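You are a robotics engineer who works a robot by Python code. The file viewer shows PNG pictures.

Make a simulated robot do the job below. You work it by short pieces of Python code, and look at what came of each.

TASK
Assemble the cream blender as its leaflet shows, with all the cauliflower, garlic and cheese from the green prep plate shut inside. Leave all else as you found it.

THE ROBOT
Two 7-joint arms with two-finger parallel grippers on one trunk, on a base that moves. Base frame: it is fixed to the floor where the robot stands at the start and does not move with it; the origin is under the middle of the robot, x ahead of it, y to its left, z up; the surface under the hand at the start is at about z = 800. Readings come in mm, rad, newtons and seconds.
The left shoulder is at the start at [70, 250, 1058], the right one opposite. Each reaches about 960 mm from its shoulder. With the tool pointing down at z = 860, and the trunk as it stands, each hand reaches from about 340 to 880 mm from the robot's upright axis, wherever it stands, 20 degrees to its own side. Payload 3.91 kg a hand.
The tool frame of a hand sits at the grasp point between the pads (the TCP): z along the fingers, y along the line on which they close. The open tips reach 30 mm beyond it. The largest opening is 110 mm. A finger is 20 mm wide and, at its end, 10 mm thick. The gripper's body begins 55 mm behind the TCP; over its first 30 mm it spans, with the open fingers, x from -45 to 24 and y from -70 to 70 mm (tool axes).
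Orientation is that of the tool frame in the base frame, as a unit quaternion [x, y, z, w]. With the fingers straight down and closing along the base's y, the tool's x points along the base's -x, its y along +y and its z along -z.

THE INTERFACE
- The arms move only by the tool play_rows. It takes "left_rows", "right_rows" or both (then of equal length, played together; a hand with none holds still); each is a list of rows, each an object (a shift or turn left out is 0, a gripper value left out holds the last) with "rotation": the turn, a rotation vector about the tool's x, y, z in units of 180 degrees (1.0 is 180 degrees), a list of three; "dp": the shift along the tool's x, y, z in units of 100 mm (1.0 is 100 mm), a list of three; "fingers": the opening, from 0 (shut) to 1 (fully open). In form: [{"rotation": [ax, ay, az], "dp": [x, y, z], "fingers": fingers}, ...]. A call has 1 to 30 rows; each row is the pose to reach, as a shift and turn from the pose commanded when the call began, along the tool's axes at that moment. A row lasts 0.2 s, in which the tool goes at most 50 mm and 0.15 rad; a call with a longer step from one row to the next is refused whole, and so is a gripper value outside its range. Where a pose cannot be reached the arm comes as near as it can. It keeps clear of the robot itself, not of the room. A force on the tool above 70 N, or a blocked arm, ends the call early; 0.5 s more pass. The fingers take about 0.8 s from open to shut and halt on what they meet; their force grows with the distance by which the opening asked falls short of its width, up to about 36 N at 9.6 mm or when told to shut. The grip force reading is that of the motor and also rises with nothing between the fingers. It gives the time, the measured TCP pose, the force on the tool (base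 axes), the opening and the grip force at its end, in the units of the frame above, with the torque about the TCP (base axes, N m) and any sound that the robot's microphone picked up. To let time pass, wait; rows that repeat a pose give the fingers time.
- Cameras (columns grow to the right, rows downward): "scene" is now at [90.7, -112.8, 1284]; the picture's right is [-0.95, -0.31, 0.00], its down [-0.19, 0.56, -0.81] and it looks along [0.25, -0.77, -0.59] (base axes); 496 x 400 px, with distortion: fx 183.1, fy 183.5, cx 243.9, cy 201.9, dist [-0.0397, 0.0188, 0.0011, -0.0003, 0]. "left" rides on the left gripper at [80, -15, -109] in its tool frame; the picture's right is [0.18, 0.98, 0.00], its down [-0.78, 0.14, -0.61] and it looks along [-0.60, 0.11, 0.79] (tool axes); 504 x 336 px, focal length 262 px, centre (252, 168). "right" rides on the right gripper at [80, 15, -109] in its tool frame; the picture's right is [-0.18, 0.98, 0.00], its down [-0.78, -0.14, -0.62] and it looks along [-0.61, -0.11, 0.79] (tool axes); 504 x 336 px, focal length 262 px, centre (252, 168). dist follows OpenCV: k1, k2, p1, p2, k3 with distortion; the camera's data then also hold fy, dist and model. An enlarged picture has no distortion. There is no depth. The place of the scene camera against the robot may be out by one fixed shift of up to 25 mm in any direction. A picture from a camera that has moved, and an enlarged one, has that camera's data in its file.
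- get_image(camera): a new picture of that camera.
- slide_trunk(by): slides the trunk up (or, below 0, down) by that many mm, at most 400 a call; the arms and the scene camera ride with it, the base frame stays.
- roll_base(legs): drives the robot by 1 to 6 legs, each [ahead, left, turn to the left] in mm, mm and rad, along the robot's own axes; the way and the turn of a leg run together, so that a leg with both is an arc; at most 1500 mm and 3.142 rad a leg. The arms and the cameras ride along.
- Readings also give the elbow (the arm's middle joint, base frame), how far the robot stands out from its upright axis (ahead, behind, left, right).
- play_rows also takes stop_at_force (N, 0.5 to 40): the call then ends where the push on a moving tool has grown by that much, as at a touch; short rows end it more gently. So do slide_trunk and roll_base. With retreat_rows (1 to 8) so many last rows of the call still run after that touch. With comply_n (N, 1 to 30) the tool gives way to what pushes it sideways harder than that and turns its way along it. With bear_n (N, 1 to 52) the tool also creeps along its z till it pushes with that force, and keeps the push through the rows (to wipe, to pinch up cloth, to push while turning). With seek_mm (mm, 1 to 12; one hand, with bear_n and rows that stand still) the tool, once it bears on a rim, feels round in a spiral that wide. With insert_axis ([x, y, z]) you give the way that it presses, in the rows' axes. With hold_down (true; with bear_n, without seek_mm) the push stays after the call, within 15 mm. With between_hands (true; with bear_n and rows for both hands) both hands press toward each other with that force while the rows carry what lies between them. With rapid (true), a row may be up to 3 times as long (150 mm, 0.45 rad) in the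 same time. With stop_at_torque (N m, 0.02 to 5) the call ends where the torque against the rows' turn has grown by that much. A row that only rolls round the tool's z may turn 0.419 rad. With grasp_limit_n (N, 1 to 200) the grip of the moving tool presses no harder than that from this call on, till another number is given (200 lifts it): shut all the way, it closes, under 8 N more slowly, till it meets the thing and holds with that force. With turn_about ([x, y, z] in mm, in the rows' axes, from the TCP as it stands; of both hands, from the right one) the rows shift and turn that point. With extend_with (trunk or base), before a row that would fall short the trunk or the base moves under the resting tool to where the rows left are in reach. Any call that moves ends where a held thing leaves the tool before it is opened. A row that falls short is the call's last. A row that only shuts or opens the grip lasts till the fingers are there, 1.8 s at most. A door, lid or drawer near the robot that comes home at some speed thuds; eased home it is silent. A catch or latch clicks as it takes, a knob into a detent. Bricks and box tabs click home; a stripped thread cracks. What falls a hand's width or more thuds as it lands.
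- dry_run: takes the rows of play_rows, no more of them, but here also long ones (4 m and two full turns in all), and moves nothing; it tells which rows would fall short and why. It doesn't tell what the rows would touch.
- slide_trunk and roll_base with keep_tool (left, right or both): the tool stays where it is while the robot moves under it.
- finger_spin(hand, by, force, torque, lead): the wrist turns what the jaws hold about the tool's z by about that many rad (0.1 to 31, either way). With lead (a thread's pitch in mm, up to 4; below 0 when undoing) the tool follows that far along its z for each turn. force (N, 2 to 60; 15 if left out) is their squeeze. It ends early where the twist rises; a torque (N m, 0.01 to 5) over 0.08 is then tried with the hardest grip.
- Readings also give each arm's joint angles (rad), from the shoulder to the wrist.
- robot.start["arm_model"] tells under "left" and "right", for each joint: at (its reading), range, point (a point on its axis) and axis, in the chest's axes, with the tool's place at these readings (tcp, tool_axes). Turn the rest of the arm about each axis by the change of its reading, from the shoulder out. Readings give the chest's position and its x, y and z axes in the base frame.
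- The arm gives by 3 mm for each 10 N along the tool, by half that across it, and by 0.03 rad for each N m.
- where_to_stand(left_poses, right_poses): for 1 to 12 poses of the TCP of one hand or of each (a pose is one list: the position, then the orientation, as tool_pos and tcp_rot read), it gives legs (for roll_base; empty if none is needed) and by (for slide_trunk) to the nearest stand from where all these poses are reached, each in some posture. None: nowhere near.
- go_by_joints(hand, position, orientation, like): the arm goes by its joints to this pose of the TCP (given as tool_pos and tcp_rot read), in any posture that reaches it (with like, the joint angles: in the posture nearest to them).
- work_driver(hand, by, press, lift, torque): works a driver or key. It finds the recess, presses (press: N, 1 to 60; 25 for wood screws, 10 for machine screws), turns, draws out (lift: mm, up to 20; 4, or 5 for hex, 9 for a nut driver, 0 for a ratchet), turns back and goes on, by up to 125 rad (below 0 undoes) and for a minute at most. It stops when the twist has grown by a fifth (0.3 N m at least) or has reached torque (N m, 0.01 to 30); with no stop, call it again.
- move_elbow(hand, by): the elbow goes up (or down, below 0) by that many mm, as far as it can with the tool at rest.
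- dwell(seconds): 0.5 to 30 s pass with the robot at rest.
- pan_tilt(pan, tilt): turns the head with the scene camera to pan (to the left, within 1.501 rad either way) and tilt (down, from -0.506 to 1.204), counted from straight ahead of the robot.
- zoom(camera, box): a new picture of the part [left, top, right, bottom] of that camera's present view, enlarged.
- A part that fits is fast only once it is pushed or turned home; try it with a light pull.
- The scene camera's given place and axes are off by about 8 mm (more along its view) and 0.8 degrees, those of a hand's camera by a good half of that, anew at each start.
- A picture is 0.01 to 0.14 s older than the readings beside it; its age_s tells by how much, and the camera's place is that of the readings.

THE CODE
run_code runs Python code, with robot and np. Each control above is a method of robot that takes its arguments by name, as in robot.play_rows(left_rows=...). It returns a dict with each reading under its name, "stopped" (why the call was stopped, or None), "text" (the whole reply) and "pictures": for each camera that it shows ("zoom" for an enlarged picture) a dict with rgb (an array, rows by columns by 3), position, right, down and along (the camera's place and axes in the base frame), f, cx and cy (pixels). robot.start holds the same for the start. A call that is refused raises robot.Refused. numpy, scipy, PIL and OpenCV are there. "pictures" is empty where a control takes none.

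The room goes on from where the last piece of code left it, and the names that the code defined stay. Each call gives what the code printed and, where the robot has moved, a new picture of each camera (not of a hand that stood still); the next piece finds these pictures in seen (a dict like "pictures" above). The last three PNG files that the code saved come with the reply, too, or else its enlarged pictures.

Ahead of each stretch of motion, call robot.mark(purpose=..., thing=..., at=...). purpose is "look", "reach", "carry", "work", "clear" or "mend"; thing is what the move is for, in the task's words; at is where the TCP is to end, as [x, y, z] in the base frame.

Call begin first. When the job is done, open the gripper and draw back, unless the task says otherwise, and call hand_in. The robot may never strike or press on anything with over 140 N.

Request:
begin()

```text
The code runs in /workdir/runs/start0.
t: 0.0
left_tool_pos: [574.8, -52.4, 950.8]
left_tcp_rot: [0.0, 1.0, 0.001, 0.0]
left_wrist_force: [-0.2, 0.5, 0.4]
left_torque: [0.0, -0.01, 0.01]
left_finger_gap: 110.0
left_grip_force: 0.1
left_joint angles: [1.655, 0.178, -1.459, 1.501, -1.499, 1.7, -1.81]
left_elbow: [466.7, 301.3, 1092.0]
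right_tool_pos: [399.1, -418.5, 959.4]
right_tcp_rot: [0.001, 1.0, 0.001, -0.001]
right_wrist_force: [-0.2, -0.2, -0.6]
right_torque: [0.03, 0.0, -0.02]
right_finger_gap: 110.3
right_grip_force: 0.0
right_joint angles: [-0.003, 1.974, 0.068, 2.225, 1.93, -1.375, 0.637]
right_elbow: [93.7, -619.9, 1217.3]
trunk travel left (down, up): [-493.0, 447.0]
robot x, y, heading: [-4.0, 0.7, -0.004]
stands out: [622.0, 290.0, 367.0, 706.0]
chest position: [3.7, -1.6, 1057.5]
chest axes: [[1.0, 0.0, -0.0033], [0.0, 1.0, 0.0017], [0.0033, -0.0017, 1.0]]
head pan, tilt: [-1.253, 0.623]
at 0 s; pictures: scene, right, left
```

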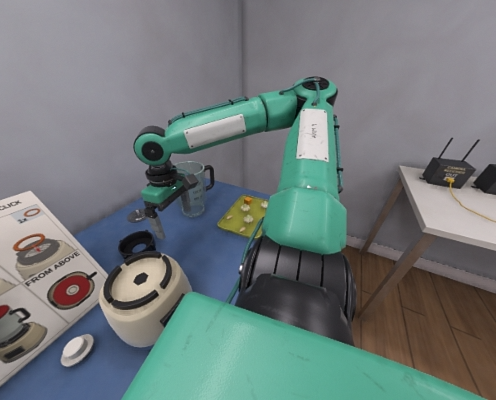

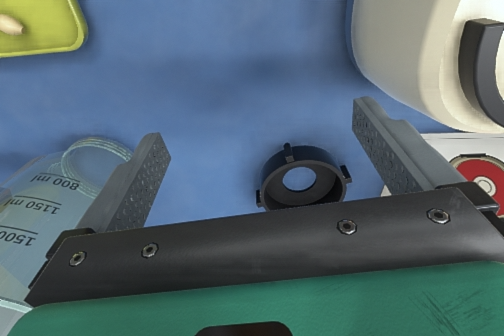

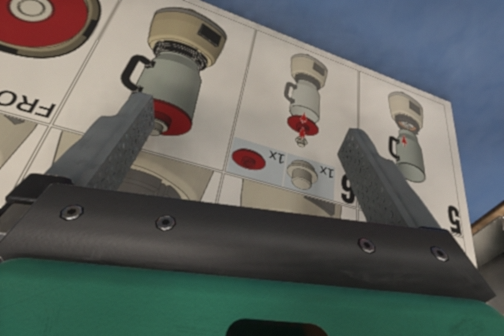

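```python
from PIL import Image
print(robot.start.keys())
print(robot.start["arm_model"])
for k,v in robot.start["pictures"].items():
    print(k,{a:b for a,b in v.items() if a!='rgb'})
def save(p,name,scale=1):
    im=Image.fromarray(np.asarray(p['rgb']).astype(np.uint8))
    if scale!=1: im=im.resize((int(im.width*scale),int(im.height*scale)),Image.LANCZOS)
    im.save(name)
z=robot.zoom(camera="scene",box=[0,150,280,400])
print({a:b for a,b in z['pictures']['zoom'].items() if a!='rgb'}, z['pictures']['zoom']['rgb'].shape)
z2=robot.zoom(camera="scene",box=[0,180,130,390])
z3=robot.zoom(camera="scene",box=[110,150,280,280])
```

```text
dict_keys(['stopped', 'text', 't', 'left_tool_pos', 'left_tcp_rot', 'left_wrist_force', 'left_torque', 'left_finger_gap', 'left_grip_force', 'left_joint angles', 'left_elbow', 'right_tool_pos', 'right_tcp_rot', 'right_wrist_force', 'right_torque', 'right_finger_gap', 'right_grip_force', 'right_joint angles', 'right_elbow', 'trunk travel left (down, up)', 'robot x, y, heading', 'stands out', 'chest position', 'chest axes', 'head pan, tilt', 'pictures', 'arm_model'])
{'left': {'at': [1.65492, 0.1782, -1.45979, 1.50063, -1.49871, 1.70065, -1.80991], 'range': [[-1.15192, 2.96706], [-0.40143, 2.56563], [-2.56563, 2.56563], [0.03491, 2.51327], [-2.86234, 2.86234], [-2.00713, 2.00713], [-3.00197, 3.00197]], 'point': [[66.5, 176.2, 0.3], [66.5, 251.8, 0.1], [184.1, 273.1, 10.4], [462.0, 303.2, 36.9], [509.0, 194.1, 54.2], [567.9, -48.2, 87.7], [568.2, -48.3, 32.7]], 'axis': [[0.0, -1.0, 0.0017], [-0.0873, 0.0017, 0.9962], [-0.9804, -0.1775, -0.0856], [0.1063, -0.1108, -0.9881], [-0.2341, 0.963, -0.1331], [0.9715, 0.2369, 0.0051], [-0.0058, 0.0024, 1.0]], 'slides': [False, False, False, False, False, False, False], 'tcp': [569.0, -48.6, -102.3],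 'tool_axes': [[-1.0, -0.0001, -0.0058], [-0.0001, 1.0, -0.0024], [0.0058, -0.0024, -1.0]]}, 'right': {'at': [-0.00384, 1.97327, 0.06824, 2.22582, 1.92964, -1.37514, 0.63705], 'range': [[-1.15192, 2.96706], [-0.40143, 2.56563], [-2.56563, 2.56563], [0.03491, 2.51327], [-2.86234, 2.86234], [-2.00713, 2.00713], [-3.00197, 3.00197]], 'point': [[66.5, -172.6, 0.8], [66.5, -248.2, 1.0], [66.5, -358.5, 48.2], [86.5, -615.4, 159.5], [192.3, -560.9, 144.0], [391.4, -414.6, 96.2], [391.8, -414.7, 41.2]], 'axis': [[0.0, -1.0, 0.0017], [-1.0, 0.0, 0.0005], [0.0002, -0.9195, 0.3932], [-0.0678, 0.3923, 0.9173], [0.7911, 0.5813, -0.1901], [0.593, -0.8052, 0.0053], [0.0066, -0.0017, -1.0]], 'slides': [False, False, False, False, False, False, False], 'tcp': [392.6, -414.9, -93.8], 'tool_axes': [[-1.0, 0.0023, -0.0066], [0.0023, 1.0, -0.0017], [0.0066, -0.0017, -1.0]]}}
scene {'position': array([  90.7, -112.8, 1284. ]), 'right': array([-0.9498, -0.3129,  0.0026]), 'down': array([-0.1853,  0.5558, -0.8104]), 'along': array([ 0.2521, -0.7702, -0.5859]), 'f': 183.1, 'cx': 243.9, 'cy': 201.9, 'fy': 183.5, 'dist': array([-0.0397,  0.0188,  0.0011, -0.0003,  0.    ]), 'model': 'radial', 'age_s': 0.042}
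right {'position': array([ 318.6, -403.3, 1069.7]), 'right': array([0.1798, 0.9837, 0.001 ]), 'down': array([ 0.7758, -0.1424,  0.6147]), 'along': array([ 0.6049, -0.1097, -0.7887]), 'f': 261.6, 'cx': 252.0, 'cy': 168.0, 'age_s': 0.043}
left {'position': array([ 495.7,  -66.2, 1059. ]), 'right': array([-0.1799,  0.9837,  0.0014]), 'down': array([0.7762, 0.1411, 0.6145]), 'along': array([ 0.6043,  0.1116, -0.7889]), 'f': 261.6, 'cx': 252.0, 'cy': 168.0, 'age_s': 0.051}
{'position': array([  90.7, -112.8, 1284. ]), 'right': array([-0.9498, -0.3129,  0.0026]), 'down': array([-0.1853,  0.5558, -0.8104]), 'along': array([ 0.2521, -0.7702, -0.5859]), 'f': 284.7, 'cx': 405.8, 'cy': 81.6, 'age_s': 0.042} (394, 496, 3)
at 0 s; pictures: 002_zoom.png, 003_zoom.png, 004_zoom.png
```

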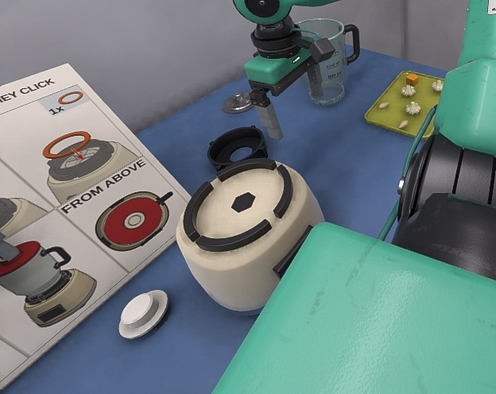

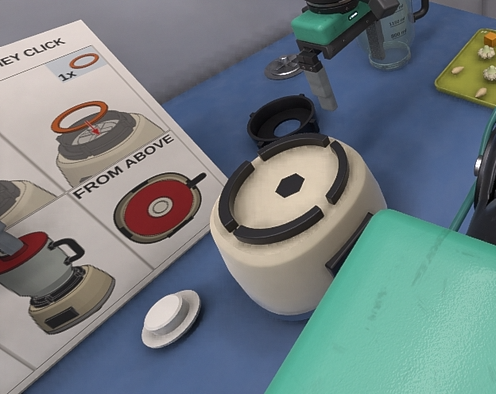

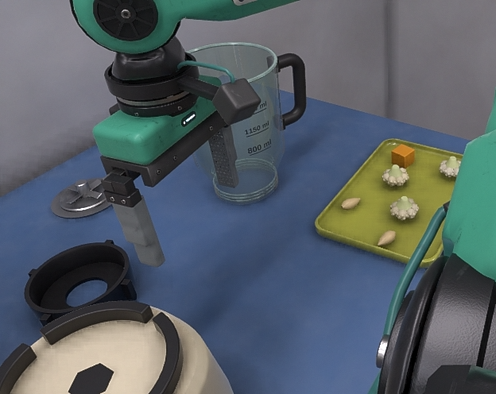

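```python
robot.mark(purpose="look",thing="leaflet",at=[574.8,-52.4,950.8])
r=robot.pan_tilt(pan=-0.15,tilt=0.6)
print(r['text'])
p=robot.get_image(camera="scene")['pictures']['scene']
save(p,'a.png',2)
```

```text
t: 1.7
left_tool_pos: [575.0, -52.4, 950.9]
left_tcp_rot: [0.0, 1.0, 0.001, -0.001]
left_wrist_force: [0.0, 0.4, 0.1]
left_torque: [-0.01, 0.01, 0.04]
left_finger_gap: 110.0
left_grip_force: 0.1
left_joint angles: [1.655, 0.178, -1.459, 1.499, -1.497, 1.702, -1.81]
left_elbow: [466.7, 301.3, 1092.0]
right_tool_pos: [399.1, -418.7, 959.2]
right_tcp_rot: [0.001, 1.0, 0.002, -0.001]
right_wrist_force: [0.1, 0.3, 0.3]
right_torque: [0.0, -0.01, 0.01]
right_finger_gap: 110.3
right_grip_force: 0.0
right_joint angles: [-0.003, 1.972, 0.068, 2.225, 1.93, -1.375, 0.635]
right_elbow: [91.9, -616.9, 1212.2]
trunk travel left (down, up): [-493.0, 447.0]
robot x, y, heading: [-4.0, 0.7, -0.004]
stands out: [623.0, 290.0, 367.0, 706.0]
chest position: [3.7, -1.6, 1057.5]
chest axes: [[1.0, 0.0, -0.0033], [0.0, 1.0, 0.0017], [0.0033, -0.0017, 1.0]]
head pan, tilt: [-0.15, 0.599]
at 2 s; pictures: scene, a.png
```

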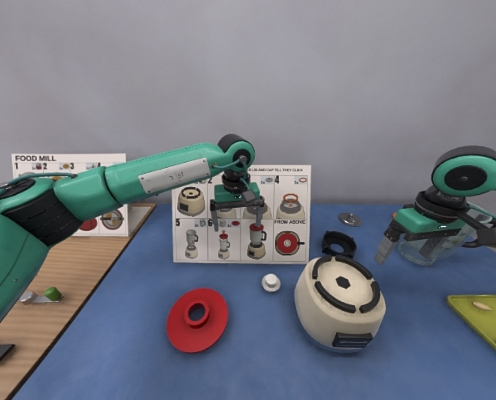

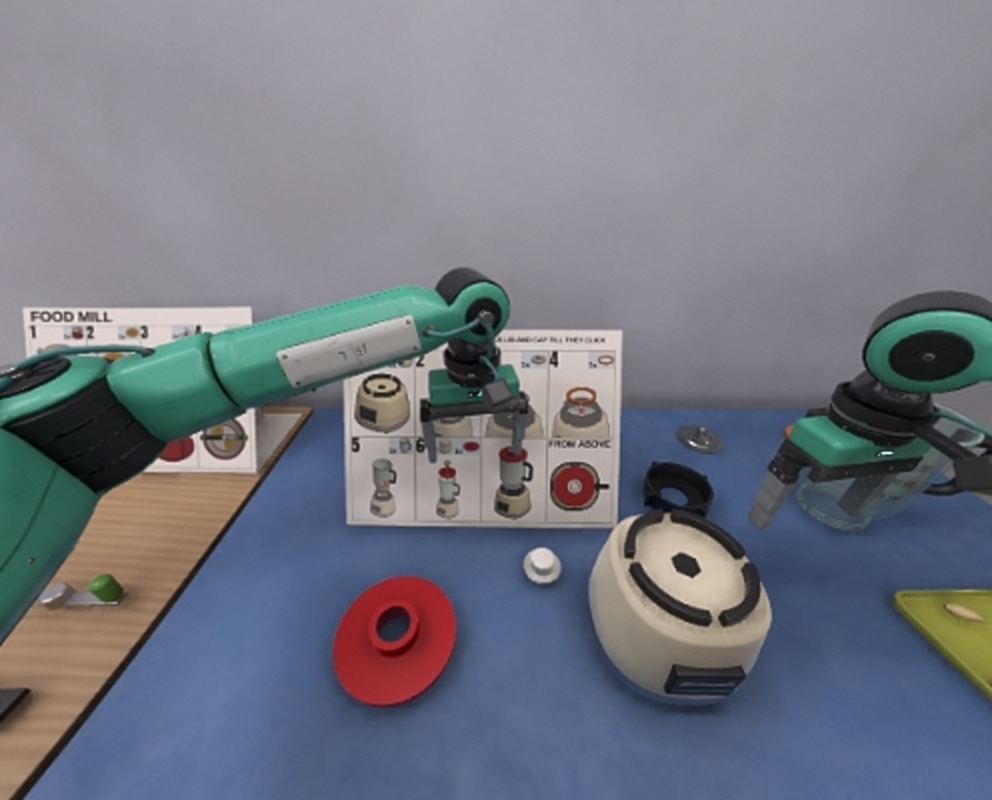

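```python
def Z(cam,box,name=None,scale=2):
    p=robot.zoom(camera=cam,box=box)['pictures']['zoom']
    if name: save(p,name,scale)
    return p
a=Z('scene',[165,155,320,275],'a.png')
b=Z('scene',[240,160,315,220],'b.png')
c=Z('scene',[240,210,315,270],'c.png')
```

```text
at 2 s; pictures: a.png, b.png, c.png
```

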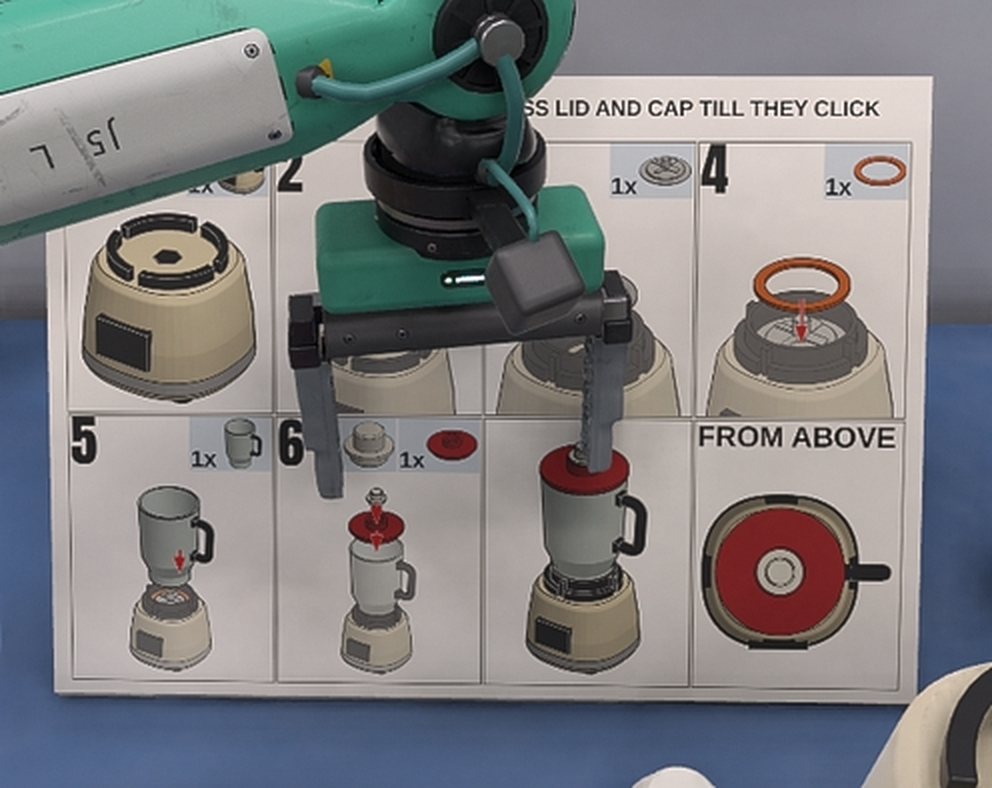

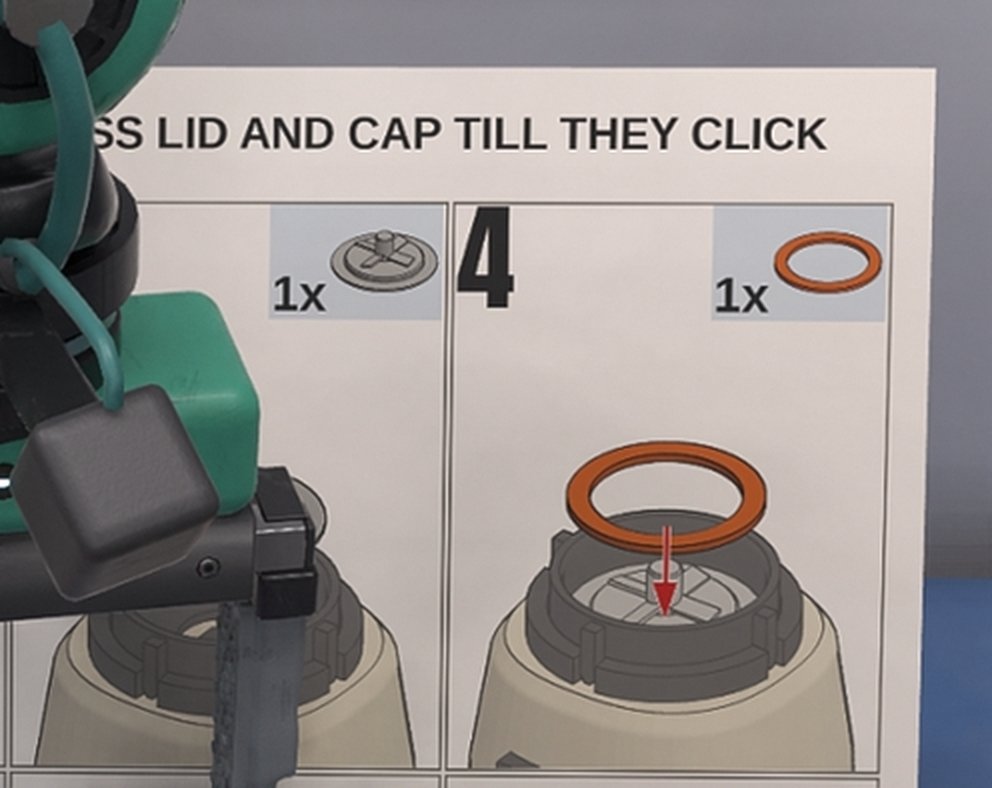

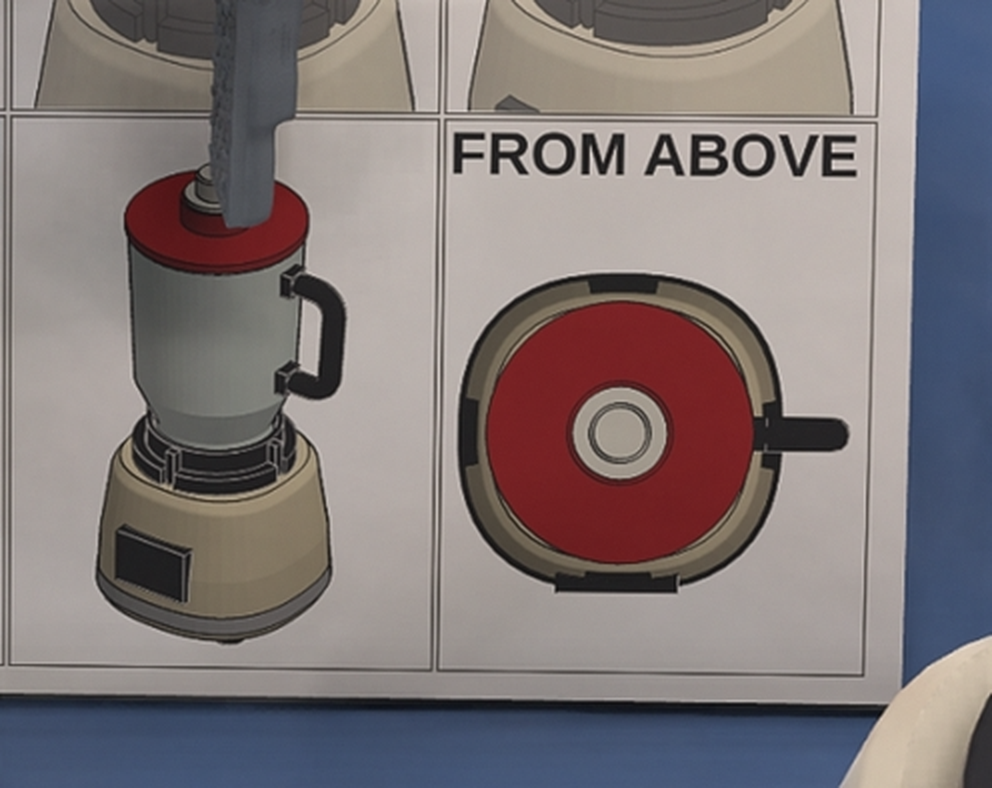

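```python
a=Z('scene',[300,180,496,340],'a.png')
b=Z('scene',[0,140,180,400],'b.png')
c=Z('scene',[150,240,400,400],'c.png')
```

```text
at 2 s; pictures: a.png, b.png, c.png
```

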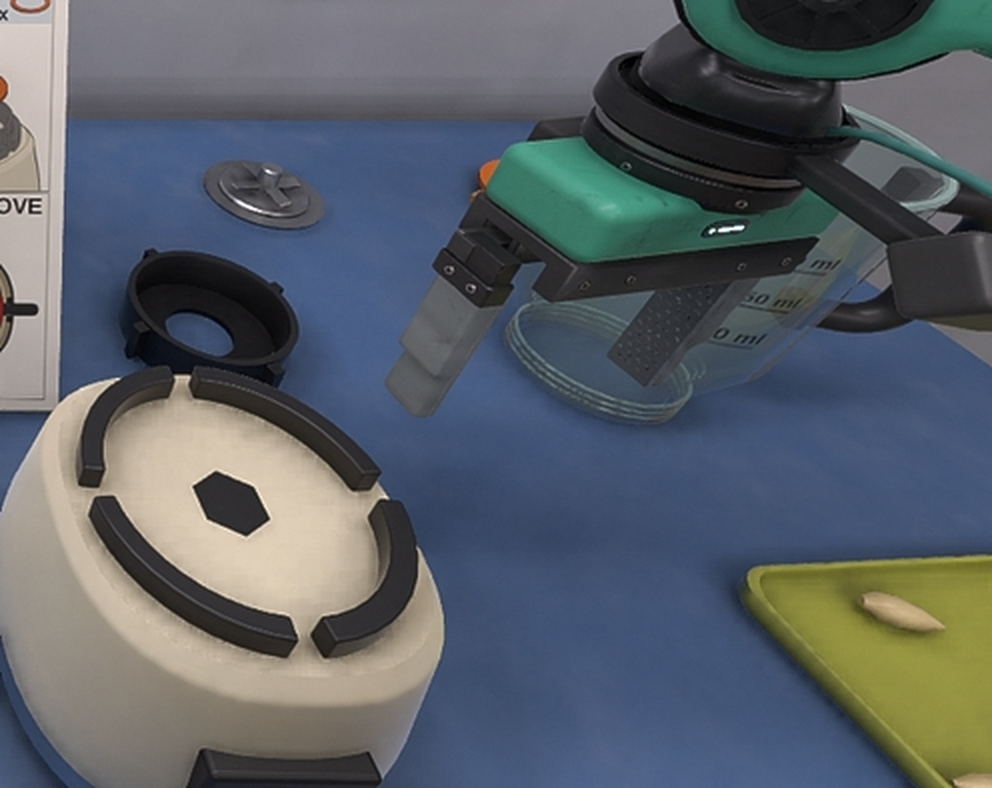

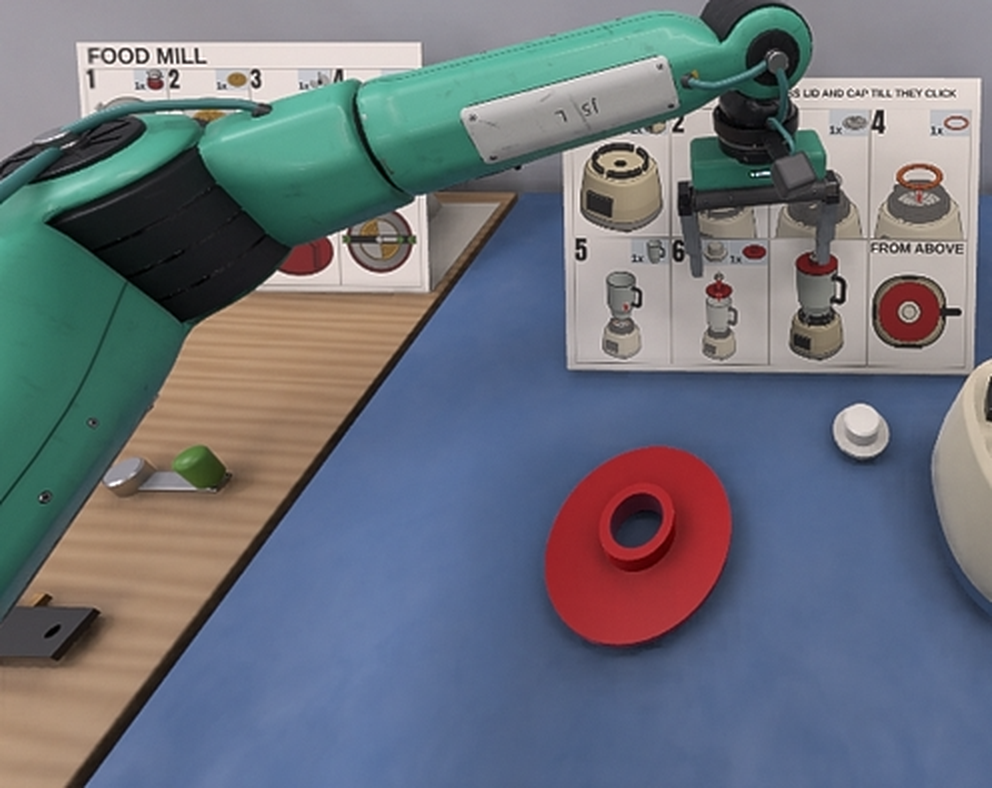

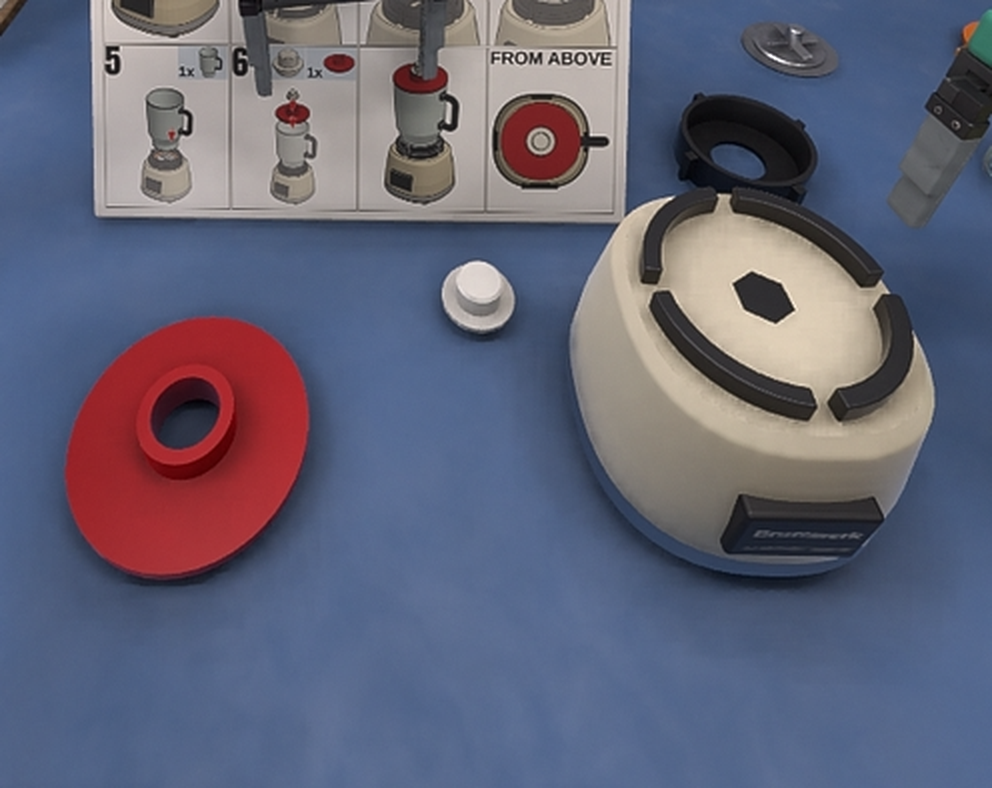

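```python
import cv2
from scipy.spatial.transform import Rotation as Rot
np.set_printoptions(precision=3,suppress=True,linewidth=150)
def ray(p,u,v):
    fy=p.get('fy',p['f'])
    if 'dist' in p:
        K=np.array([[p['f'],0,p['cx']],[0,fy,p['cy']],[0,0,1.]])
        x,y=cv2.undistortPoints(np.array([[[u,v]]],float),K,np.array(p['dist'],float))[0,0]
    else:
        x=(u-p['cx'])/p['f']; y=(v-p['cy'])/fy
    d=x*np.array(p['right'])+y*np.array(p['down'])+np.array(p['along'])
    return np.array(p['position'],float),d/np.linalg.norm(d)
def onz(p,u,v,z,s=1):
    o,d=ray(p,u/s,v/s); return o+d*(z-o[2])/d[2]
def proj(p,P):
    P=np.atleast_2d(P)-np.array(p['position'])
    R=np.array([p['right'],p['down'],p['along']])
    c=P@R.T
    x=c[:,0]/c[:,2]; y=c[:,1]/c[:,2]
    if 'dist' in p:
        k1,k2,p1,p2,k3=p['dist']; r2=x*x+y*y; k=1+k1*r2+k2*r2*r2+k3*r2**3
        x,y=x*k+2*p1*x*y+p2*(r2+2*x*x), y*k+p1*(r2+2*y*y)+2*p2*x*y
    return np.c_[p['cx']+p['f']*x,p['cy']+p.get('fy',p['f'])*y]
def tri(obs):
    A=np.zeros((3,3));b=np.zeros(3);rs=[]
    for p,u,v in obs:
        o,d=ray(p,u,v);M=np.eye(3)-np.outer(d,d);A+=M;b+=M@o;rs.append((o,M))
    X=np.linalg.solve(A,b)
    return X,[round(float(np.linalg.norm(M@(X-o))),1) for o,M in rs]
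S0=robot.start['pictures']
print('blade',onz(a,266,195,803,2),'collar',onz(a,200,333,803,2),'jug',onz(a,597,370,800,2),'ring',onz(a,480,180,805,2))
print('lid',onz(c,188,445,812,2),'cap',onz(c,478,300,810,2))
print('base hex',tri([(a,231/2,503/2),(S0['scene'],140,279)]))
print('blade',tri([(a,272/2,172/2),(z3['pictures']['zoom'],84,187)]))
print('collar',tri([(a,200/2,333/2),(z3['pictures']['zoom'],86,293),(S0['right'],299,178)]))
print('garlic',tri([(a,900/2,612/2),(z3['pictures']['zoom'],351,204)]))
for zz in (900,920,940): print(zz,onz(a,231,503,zz,2))
r1=Z('right',[240,120,370,220],'a.png')
r2=Z('left',[100,0,400,220],'b.png')
```

```text
blade [ 671.971 -540.333  803.   ] collar [ 542.042 -400.45   803.   ] jug [ 473.978 -649.444  800.   ] ring [ 660.328 -731.24   805.   ]
lid [380.522  60.684 812.   ] cap [ 445.92  -138.165  810.   ]
base hex (array([ 333.98 , -232.475,  969.908]), [0.7, 0.7])
blade (array([ 618.745, -482.305,  871.697]), [4.1, 4.1])
collar (array([ 531.319, -381.086,  821.782]), [5.9, 7.2, 3.5])
garlic (array([ 285.692, -549.536,  879.604]), [4.4, 4.4])
900 [ 370.833 -280.226  900.   ]
920 [ 360.483 -266.762  920.   ]
940 [ 350.132 -253.298  940.   ]
at 2 s; pictures: a.png, b.png
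```

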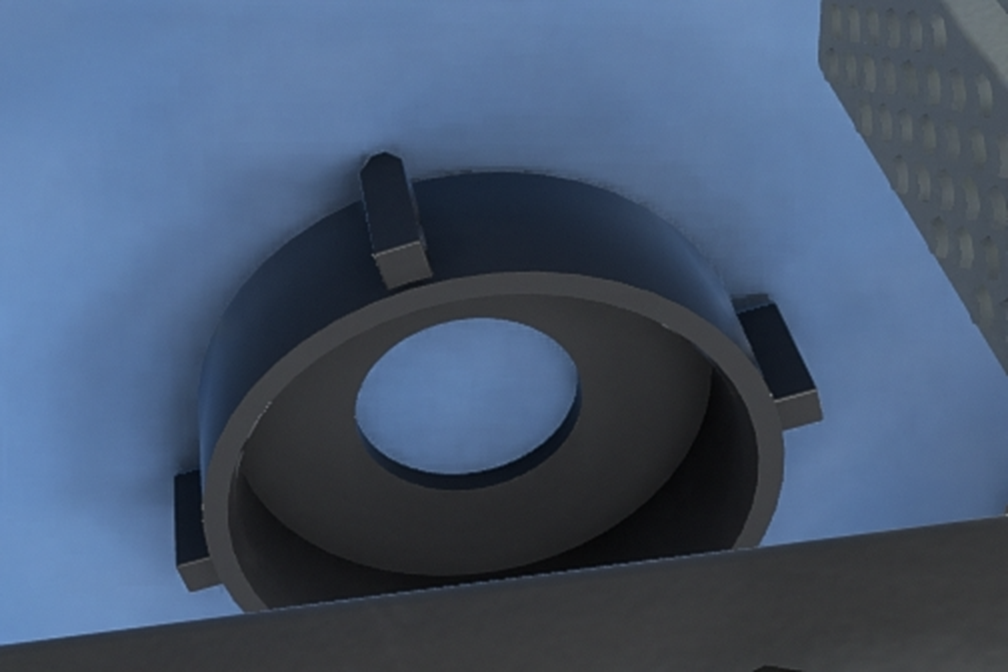

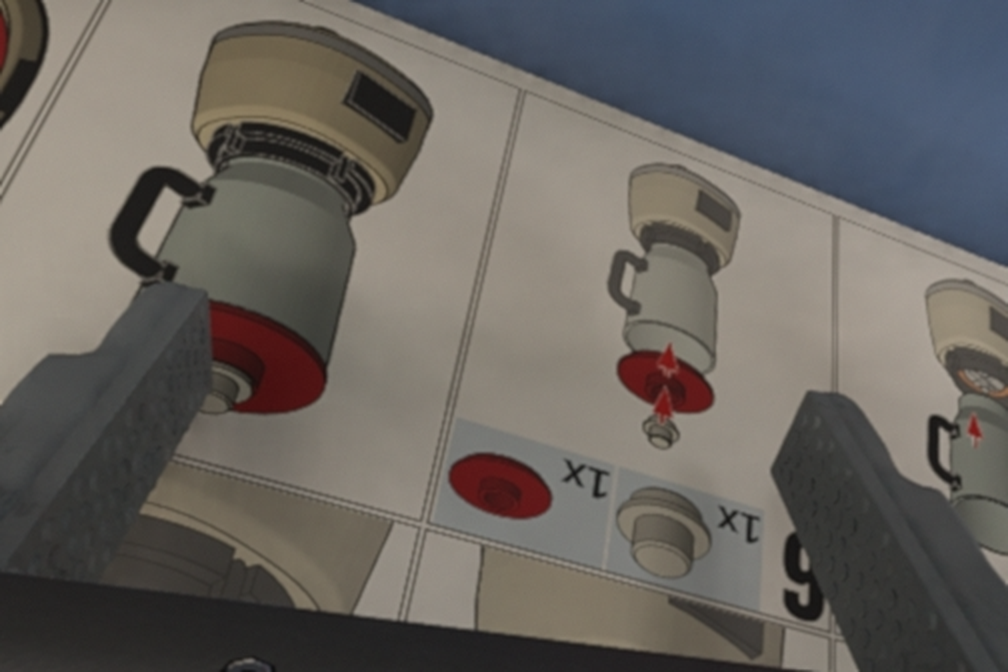

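```python
from scipy.optimize import least_squares
def fitc(P):
    P=np.asarray(P)[:,:2]; A=np.c_[2*P,np.ones(len(P))]; s=np.linalg.lstsq(A,(P**2).sum(1),rcond=None)[0]
    r=np.sqrt(s[2]+s[0]**2+s[1]**2); return s[:2],round(r,2),round(float(np.std(np.linalg.norm(P-s[:2],axis=1)-r)),2)
outer=[(207,510),(230,440),(300,355),(385,298),(520,271),(640,294),(730,352),(784,470),(762,545),(240,605)]
inner=[(228,515),(270,410),(390,320),(520,294),(665,328),(735,395),(758,475),(735,548),(268,607)]
hole=[(356,412),(400,342),(480,318),(550,338),(581,390),(540,465),(455,490),(385,468)]
for zz in (825,835,845):
    print(zz,fitc([onz(r1,u,v,zz,2) for u,v in outer]),fitc([onz(r1,u,v,zz,2) for u,v in inner]))
for zz in (795,805,815): print(zz,fitc([onz(r1,u,v,zz,2) for u,v in hole]))
print(a['position'],S0['scene']['position'])
for zz in (830,):
    for u,v in [(403,264),(798,410),(203,574)]: print(onz(r1,u,v,zz,2))
```

```text
825 (array([ 561.601, -380.347]), np.float64(54.64), 0.77) (array([ 561.47 , -380.712]), np.float64(50.25), 0.37)
835 (array([ 551.67 , -381.302]), np.float64(52.41), 0.74) (array([ 551.545, -381.651]), np.float64(48.2), 0.36)
845 (array([ 541.74 , -382.257]), np.float64(50.17), 0.71) (array([ 541.62 , -382.591]), np.float64(46.15), 0.34)
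795 (array([ 562.545, -380.708]), np.float64(23.15), 0.12)
805 (array([ 553.665, -381.546]), np.float64(22.31), 0.11)
815 (array([ 544.785, -382.383]), np.float64(21.47), 0.11)
[ 170.7  -19.9 1286.7] [  90.7 -112.8 1284. ]
[ 497.548 -392.251  830.   ]
[ 542.814 -325.378  830.   ]
[ 564.867 -437.332  830.   ]
at 2 s; pictures: none, as the robot has not moved
```

```python
ST=dict(r)
def upd(r):
    for k,v in r.items():
        if k not in('pictures',): ST[k]=v
    return r
D0=np.array([[-1,0,0],[0,1,0],[0,0,-1.]])
def down(yaw=0,tilt=0):
    # yaw deg about base z; tilt deg: fingers lean toward the yawed +x
    return Rot.from_euler('z',yaw,degrees=True)*Rot.from_euler('y',-tilt,degrees=True)*Rot.from_matrix(D0)
def pose(h): return np.array(ST[h+'_tool_pos'],float),Rot.from_quat(ST[h+'_tcp_rot'])
FING={'left':1.0,'right':1.0}
def dense(h,wps,blend,start=None):
    p0,R0=pose(h) if start is None else start
    P=[p0];R=[R0];F=[FING[h]]
    for w in wps:
        P.append(P[-1] if w[0] is None else np.array(w[0],float))
        R.append(R[-1] if len(w)<2 or w[1] is None else w[1])
        F.append(F[-1] if len(w)<3 or w[2] is None else w[2]/110.)
    Q=[R[0].as_quat()]; X=[np.r_[P[0],Q[0],F[0]]]
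    for i in range(len(P)-1):
        rv=(R[i].inv()*R[i+1]).as_rotvec()
        L=max(np.linalg.norm(P[i+1]-P[i]),np.linalg.norm(rv)*335,abs(F[i+1]-F[i])*110,1)
        n=int(np.ceil(L))
        for k in range(1,n+1):
            t=k/n; q=(R[i]*Rot.from_rotvec(rv*t)).as_quat()
            if q@X[-1][3:7]<0:q=-q
            X.append(np.r_[P[i]+(P[i+1]-P[i])*t,q,F[i]+(F[i+1]-F[i])*t])
    X=np.array(X);Y=X.copy();n=len(X)
    for i in range(n):
        w=int(min(blend,i,n-1-i)); Y[i]=X[i-w:i+w+1].mean(0)
    return Y
def prof(n):
    v=np.ones(n)
    if n>=3: v[0]=.5;v[-1]=.4
    if n>=6: v[1]=.85;v[-2]=.75
    return np.cumsum(v)/v.sum(),v.max()/v.sum()
def plan(left=None,right=None,step=42,blend=30):
    Ds={h:dense(h,w,blend) for h,w in(('left',left),('right',right)) if w}
    L=max(len(d)-1 for d in Ds.values()); n=1
    while prof(n)[1]*L>step:n+=1
    s=prof(n)[0];out={}
    for h,d in Ds.items():
        idx=s*(len(d)-1)
        Y=np.array([np.interp(idx,np.arange(len(d)),d[:,j]) for j in range(8)]).T
        out[h]=[(y[:3],Rot.from_quat(y[3:7]),float(np.clip(y[7],0,1))) for y in Y]
    return out,n
def torows(seq,base,f0=None):
    p0,R0=base;rows=[]
    chg=f0 is None or any(abs(f-f0)>1e-6 for _,_,f in seq)
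    for p,R,f in seq:
        row={'dp':(R0.inv().apply(p-p0)/100).tolist(),'rotation':((R0.inv()*R).as_rotvec()/np.pi).tolist()}
        if chg: row['fingers']=f
        rows.append(row)
    return rows
KEYS=('tool_pos','tcp_rot','wrist_force','torque','finger_gap','grip_force','joint angles','elbow')
def rep(r,hs):
    for h in hs:
        print(h,'t',r.get('t'),{k:r.get(h+'_'+k) for k in KEYS})
    skip=('t:','trunk','robot x','stands','chest','head')+tuple(h+'_'+k for h in('left','right') for k in KEYS)
    ex=[l for l in r['text'].split('\n') if l and not l.startswith(skip)]
    if r.get('stopped') or ex: print('  STOP:',r.get('stopped'),ex)
def move(left=None,right=None,step=42,blend=30,dry=False,quiet=False,**kw):
    out,n=plan(left,right,step,blend)
    base={h:pose(h) for h in out}
    if dry:
        idx=np.unique(np.linspace(0,n-1,min(n,30)).round().astype(int))
        r=robot.dry_run(**{h+'_rows':torows([out[h][i] for i in idx],base[h]) for h in out}); print(n,'rows;',r['text']); return r
    for i in range(0,n,30):
        r=upd(robot.play_rows(**{h+'_rows':torows(out[h][i:i+30],base[h],FING[h]) for h in out},**kw))
        for h in out:
            e=out[h][min(i+29,n-1)]; base[h]=(e[0],e[1]); FING[h]=e[2]
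        if r['stopped']:break
    if not quiet or r['stopped']: rep(r,out.keys())
    return r
def grip(h,mm,**kw):
    r=upd(robot.play_rows(**{h+'_rows':[{'fingers':mm/110.}]},**kw));FING[h]=mm/110.;rep(r,[h]);return r
def img(cam): return robot.get_image(camera=cam)['pictures'][cam]
Lw=[((500,0,975),down(0)),((390,200,1000),down(0))]
Rw=[((552,-395,975),down(0))]
move(left=Lw,right=Rw,dry=True)
# leaflet and base extents
print('leaflet bottom corners',onz(c,96,217,800,2),onz(c,624,220,800,2))
for zz in (930,950,970):
    print(zz,fitc([onz(a,u,v,zz,2) for u,v in [(82,468),(105,400),(170,368),(200,367),(310,405),(380,472),(400,503),(416,570),(385,625),(330,643),(292,645),(170,605),(92,518)]]))
```

```text
10 rows; every row is in reach
leaflet bottom corners [568.426 146.611 800.   ] [ 500.896 -276.102  800.   ]
930 (array([ 361.284, -267.07 ]), np.float64(66.33), 2.11)
950 (array([ 350.598, -253.211]), np.float64(62.61), 2.0)
970 (array([ 339.912, -239.353]), np.float64(58.89), 1.88)
at 2 s; pictures: scene
```

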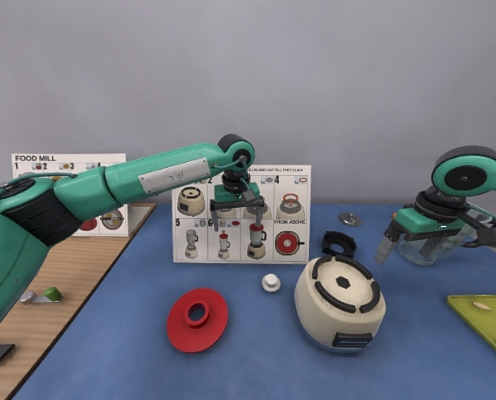

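```python
V={}
V['r0_collar']=r1; V['s1_a']=a; V['s1_c']=c
V['r0_base']=Z('right',[340,0,504,140]); V['r0_jug']=Z('right',[0,120,200,280]); V['r0_full']=img('right')
print('slots',[onz(a,u,v,950,2) for u,v in [(183,375),(385,487),(307,635),(97,485)]])
robot.mark(purpose="reach",thing="blender collar",at=[545,-385,930])
r=move(left=Lw,right=[((480,-410,965),down(-18)),((545,-385,930),down(-34))])
V['s2_leaf']=Z('scene',[165,155,320,275],'a.png')
V['s2_right']=Z('scene',[340,170,496,300],'b.png')
```

```text
slots [array([ 407.079, -262.647,  950.   ]), array([ 341.889, -313.541,  950.   ]), array([ 294.091, -243.166,  950.   ]), array([ 360.657, -196.601,  950.   ])]
left t 4.8 {'tool_pos': [388.0, 201.2, 1000.7], 'tcp_rot': [0.0, 1.0, -0.001, 0.001], 'wrist_force': [0.4, 0.6, 0.3], 'torque': [0.01, 0.0, 0.02], 'finger_gap': 110.0, 'grip_force': 0.1, 'joint angles': [1.695, 0.915, -1.257, 2.32, -1.232, 1.812, -1.682], 'elbow': [326.3, 555.8, 1097.4]}
right t 4.8 {'tool_pos': [543.8, -384.0, 933.0], 'tcp_rot': [0.291, 0.957, -0.004, 0.0], 'wrist_force': [-0.8, 0.4, -0.5], 'torque': [-0.02, 0.0, 0.02], 'finger_gap': 110.3, 'grip_force': 0.0, 'joint angles': [-0.585, 2.34, 0.361, 1.859, 2.119, -1.098, 1.114], 'elbow': [243.3, -532.9, 1281.6]}
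  STOP: None ["left joints allow a turn about the tool's z of: [1.396, -4.887]", "right joints allow a turn about the tool's z of: [2.094, -4.189]"]
at 5 s; pictures: scene, right, left, a.png, b.png
```

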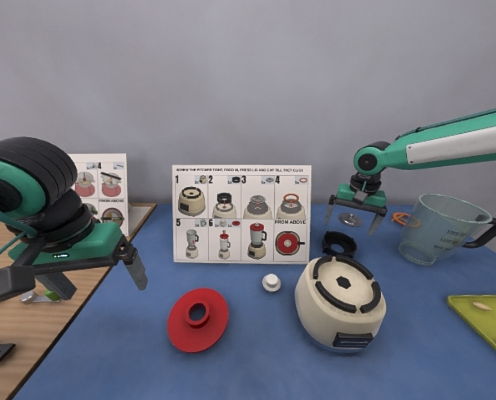

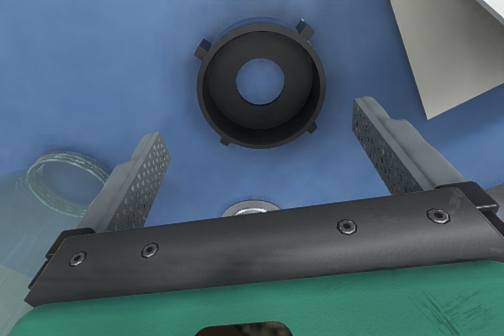

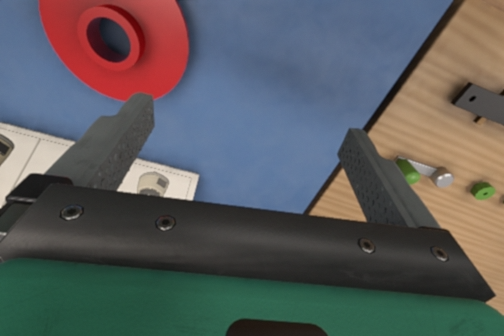

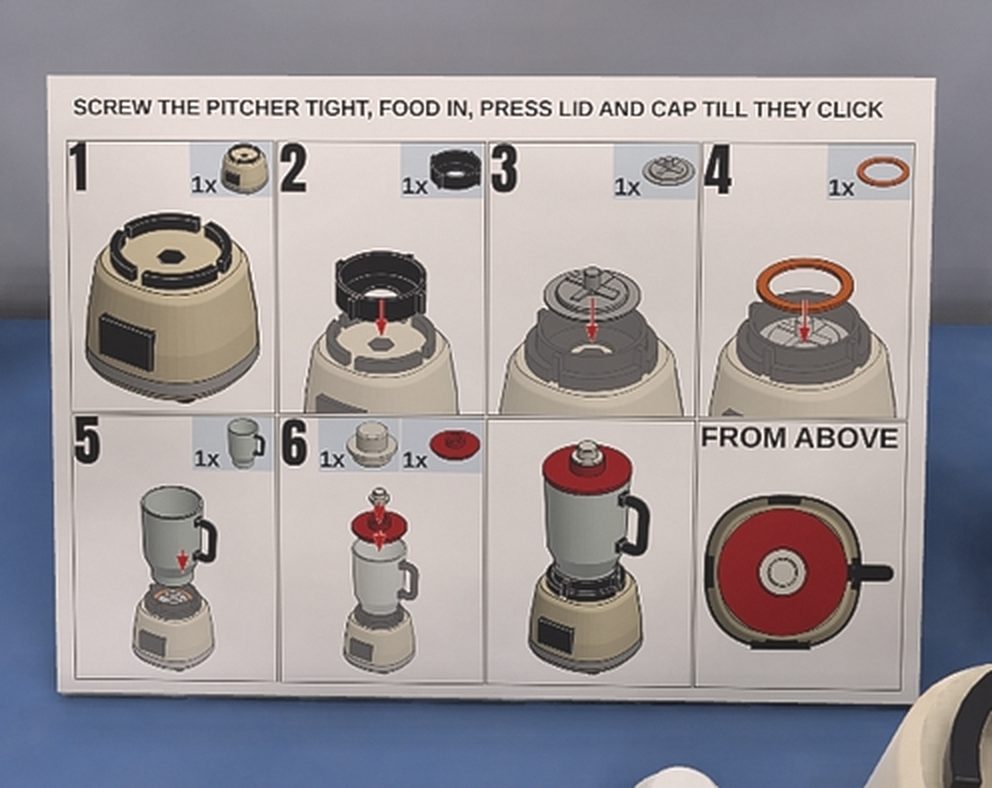

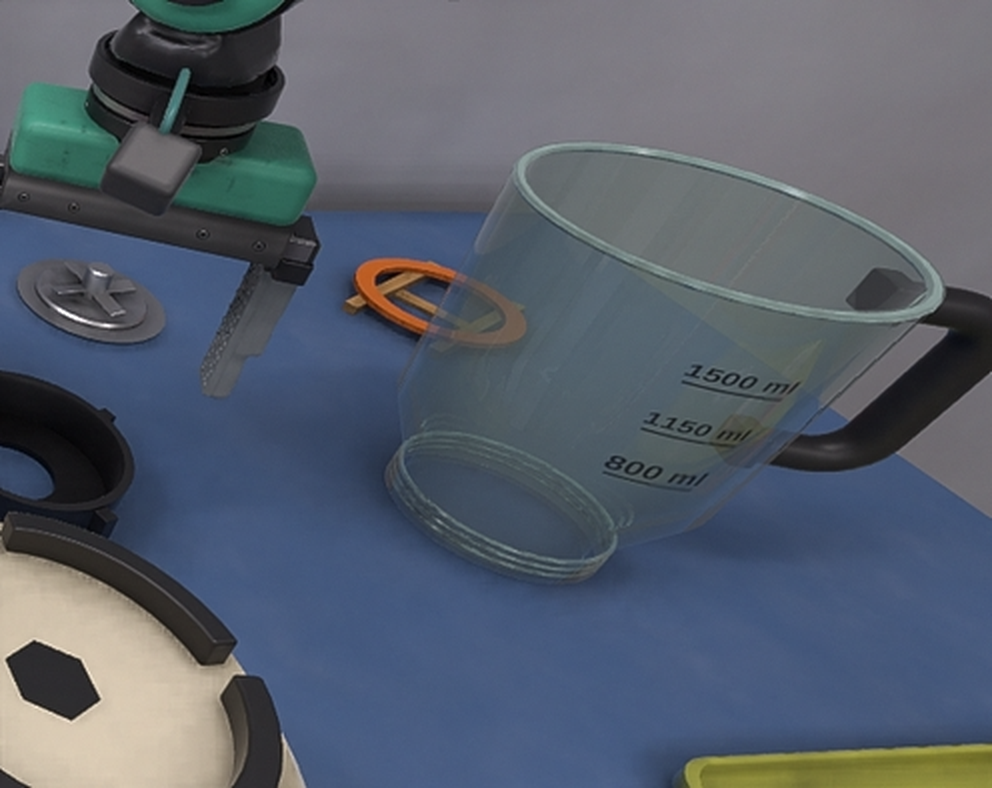

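```python
V['r2_collar']=Z('right',[150,10,370,157],'a.png')
V['r2_full']=img('right'); V['l2_full']=img('left')
V['l2_lid']=Z('left',[25,0,205,120],'b.png')
V['s2_base']=Z('scene',[295,245,390,325],'c.png')
V['r2_jug']=Z('right',[0,130,150,230])
```

```text
at 5 s; pictures: a.png, b.png, c.png
```

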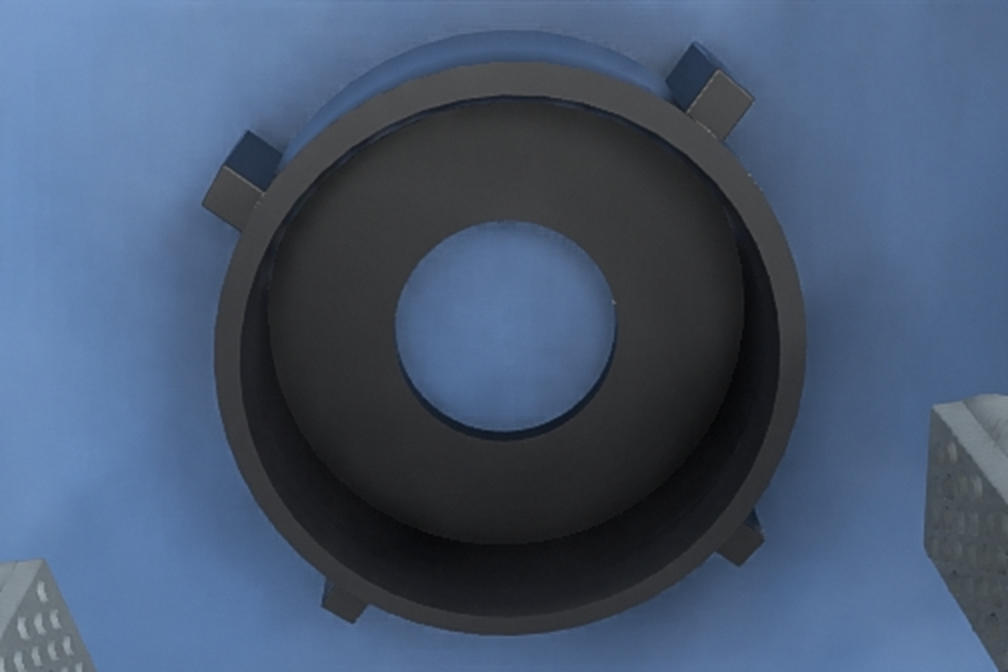

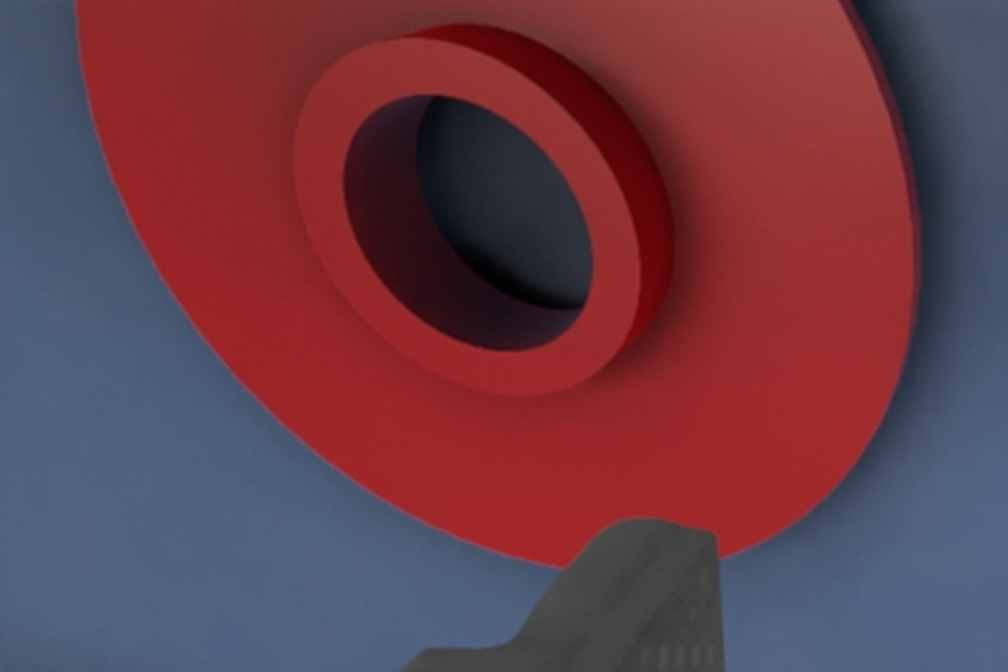

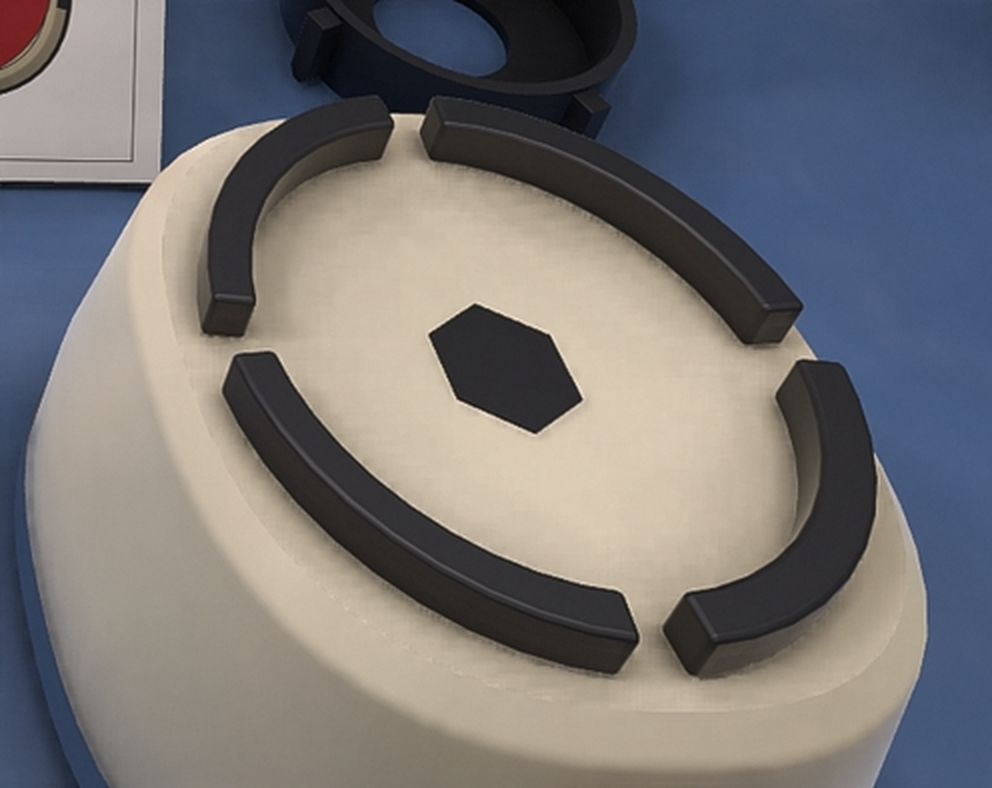

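```python
from PIL import ImageDraw
def overlay(p,name,pts=(),circles=(),s=2):
    im=Image.fromarray(np.asarray(p['rgb']).astype(np.uint8)); im=im.resize((im.width*s,im.height*s),Image.LANCZOS); d=ImageDraw.Draw(im)
    for P in pts:
        u,v=proj(p,P)[0]*s; d.line([u-5,v,u+5,v],fill=(255,0,0)); d.line([u,v-5,u,v+5],fill=(255,0,0))
    for (x,y,z,rr) in circles:
        t=np.linspace(0,2*np.pi,90); uv=proj(p,np.c_[x+rr*np.cos(t),y+rr*np.sin(t),np.full(90,z)])*s
        for u,v in uv: d.ellipse([u-1,v-1,u+1,v+1],fill=(255,255,0))
    im.save(name)
def fit3(obs,z0=830):
    # obs: list of (pic, pts in 2x px)
    def res(x):
        return np.concatenate([[np.linalg.norm(onz(p,u,v,x[2],2)[:2]-x[:2])-x[3] for u,v in pts] for p,pts in obs])
    c0,r0,_=fitc([onz(obs[0][0],u,v,z0,2) for u,v in obs[0][1]])
    s=least_squares(res,[c0[0],c0[1],z0,r0]); return s.x,round(float(np.sqrt(np.mean(s.fun**2))),2)
p2=V['r2_collar']
outer2=[(214,360),(242,232),(330,120),(420,75),(510,62),(620,79),(722,142),(785,240),(806,345),(770,485),(660,595),(510,635),(400,618),(280,532),(230,445)]
inner2=[(240,360),(270,240),(360,135),(510,95),(650,129),(745,220),(779,350),(745,480),(640,583),(510,614),(380,587),(280,495)]
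hole2=[(395,325),(430,250),(505,221),(585,250),(618,325),(585,405),(505,441),(425,405)]
print('outer',fit3([(r1,outer),(p2,outer2)]),'inner',fit3([(r1,inner),(p2,inner2)]),'hole',fit3([(r1,hole),(p2,hole2)]))
print(tri([(r1,372/2,253/2),(p2,202/2,204/2)]),tri([(r1,421/2,240/2),(p2,223/2,165/2)]))
print(tri([(r1,815/2,390/2),(p2,719/2,69/2)]),tri([(r1,822/2,420/2),(p2,755/2,98/2)]))
print(tri([(r1,177/2,568/2),(p2,321/2,606/2)]),tri([(r1,190/2,591/2),(p2,353/2,624/2)]))
tp,tR=pose('right')
tips=[tp+tR.apply([x,y,z]) for x in(-10,10) for y in(-55.15,55.15) for z in (30,0,-30)]
fa=Z('right',[70,115,220,235]); fb=Z('right',[320,85,470,205])
overlay(fa,'a.png',tips); overlay(fb,'b.png',tips)
print(tR.inv().apply(p2['position']-tp))
```

```text
outer (array([ 552.888, -380.924,  833.805,   52.866]), 0.55) inner (array([ 552.984, -381.124,  833.14 ,   48.453]), 0.44) hole (array([ 553.259, -381.27 ,  805.3  ,   22.238]), 0.29)
(array([ 494.508, -396.824,  829.42 ]), [0.4, 0.4]) (array([ 492.933, -388.87 ,  830.309]), [0.0, 0.0])
(array([ 538.325, -322.43 ,  830.11 ]), [0.2, 0.2]) (array([ 545.559, -320.867,  830.338]), [0.3, 0.3])
(array([ 560.768, -441.493,  831.103]), [0.4, 0.4]) (array([ 568.654, -440.363,  830.161]), [0.3, 0.3])
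[  80.444   16.125 -107.714]
at 5 s; pictures: a.png, b.png
```

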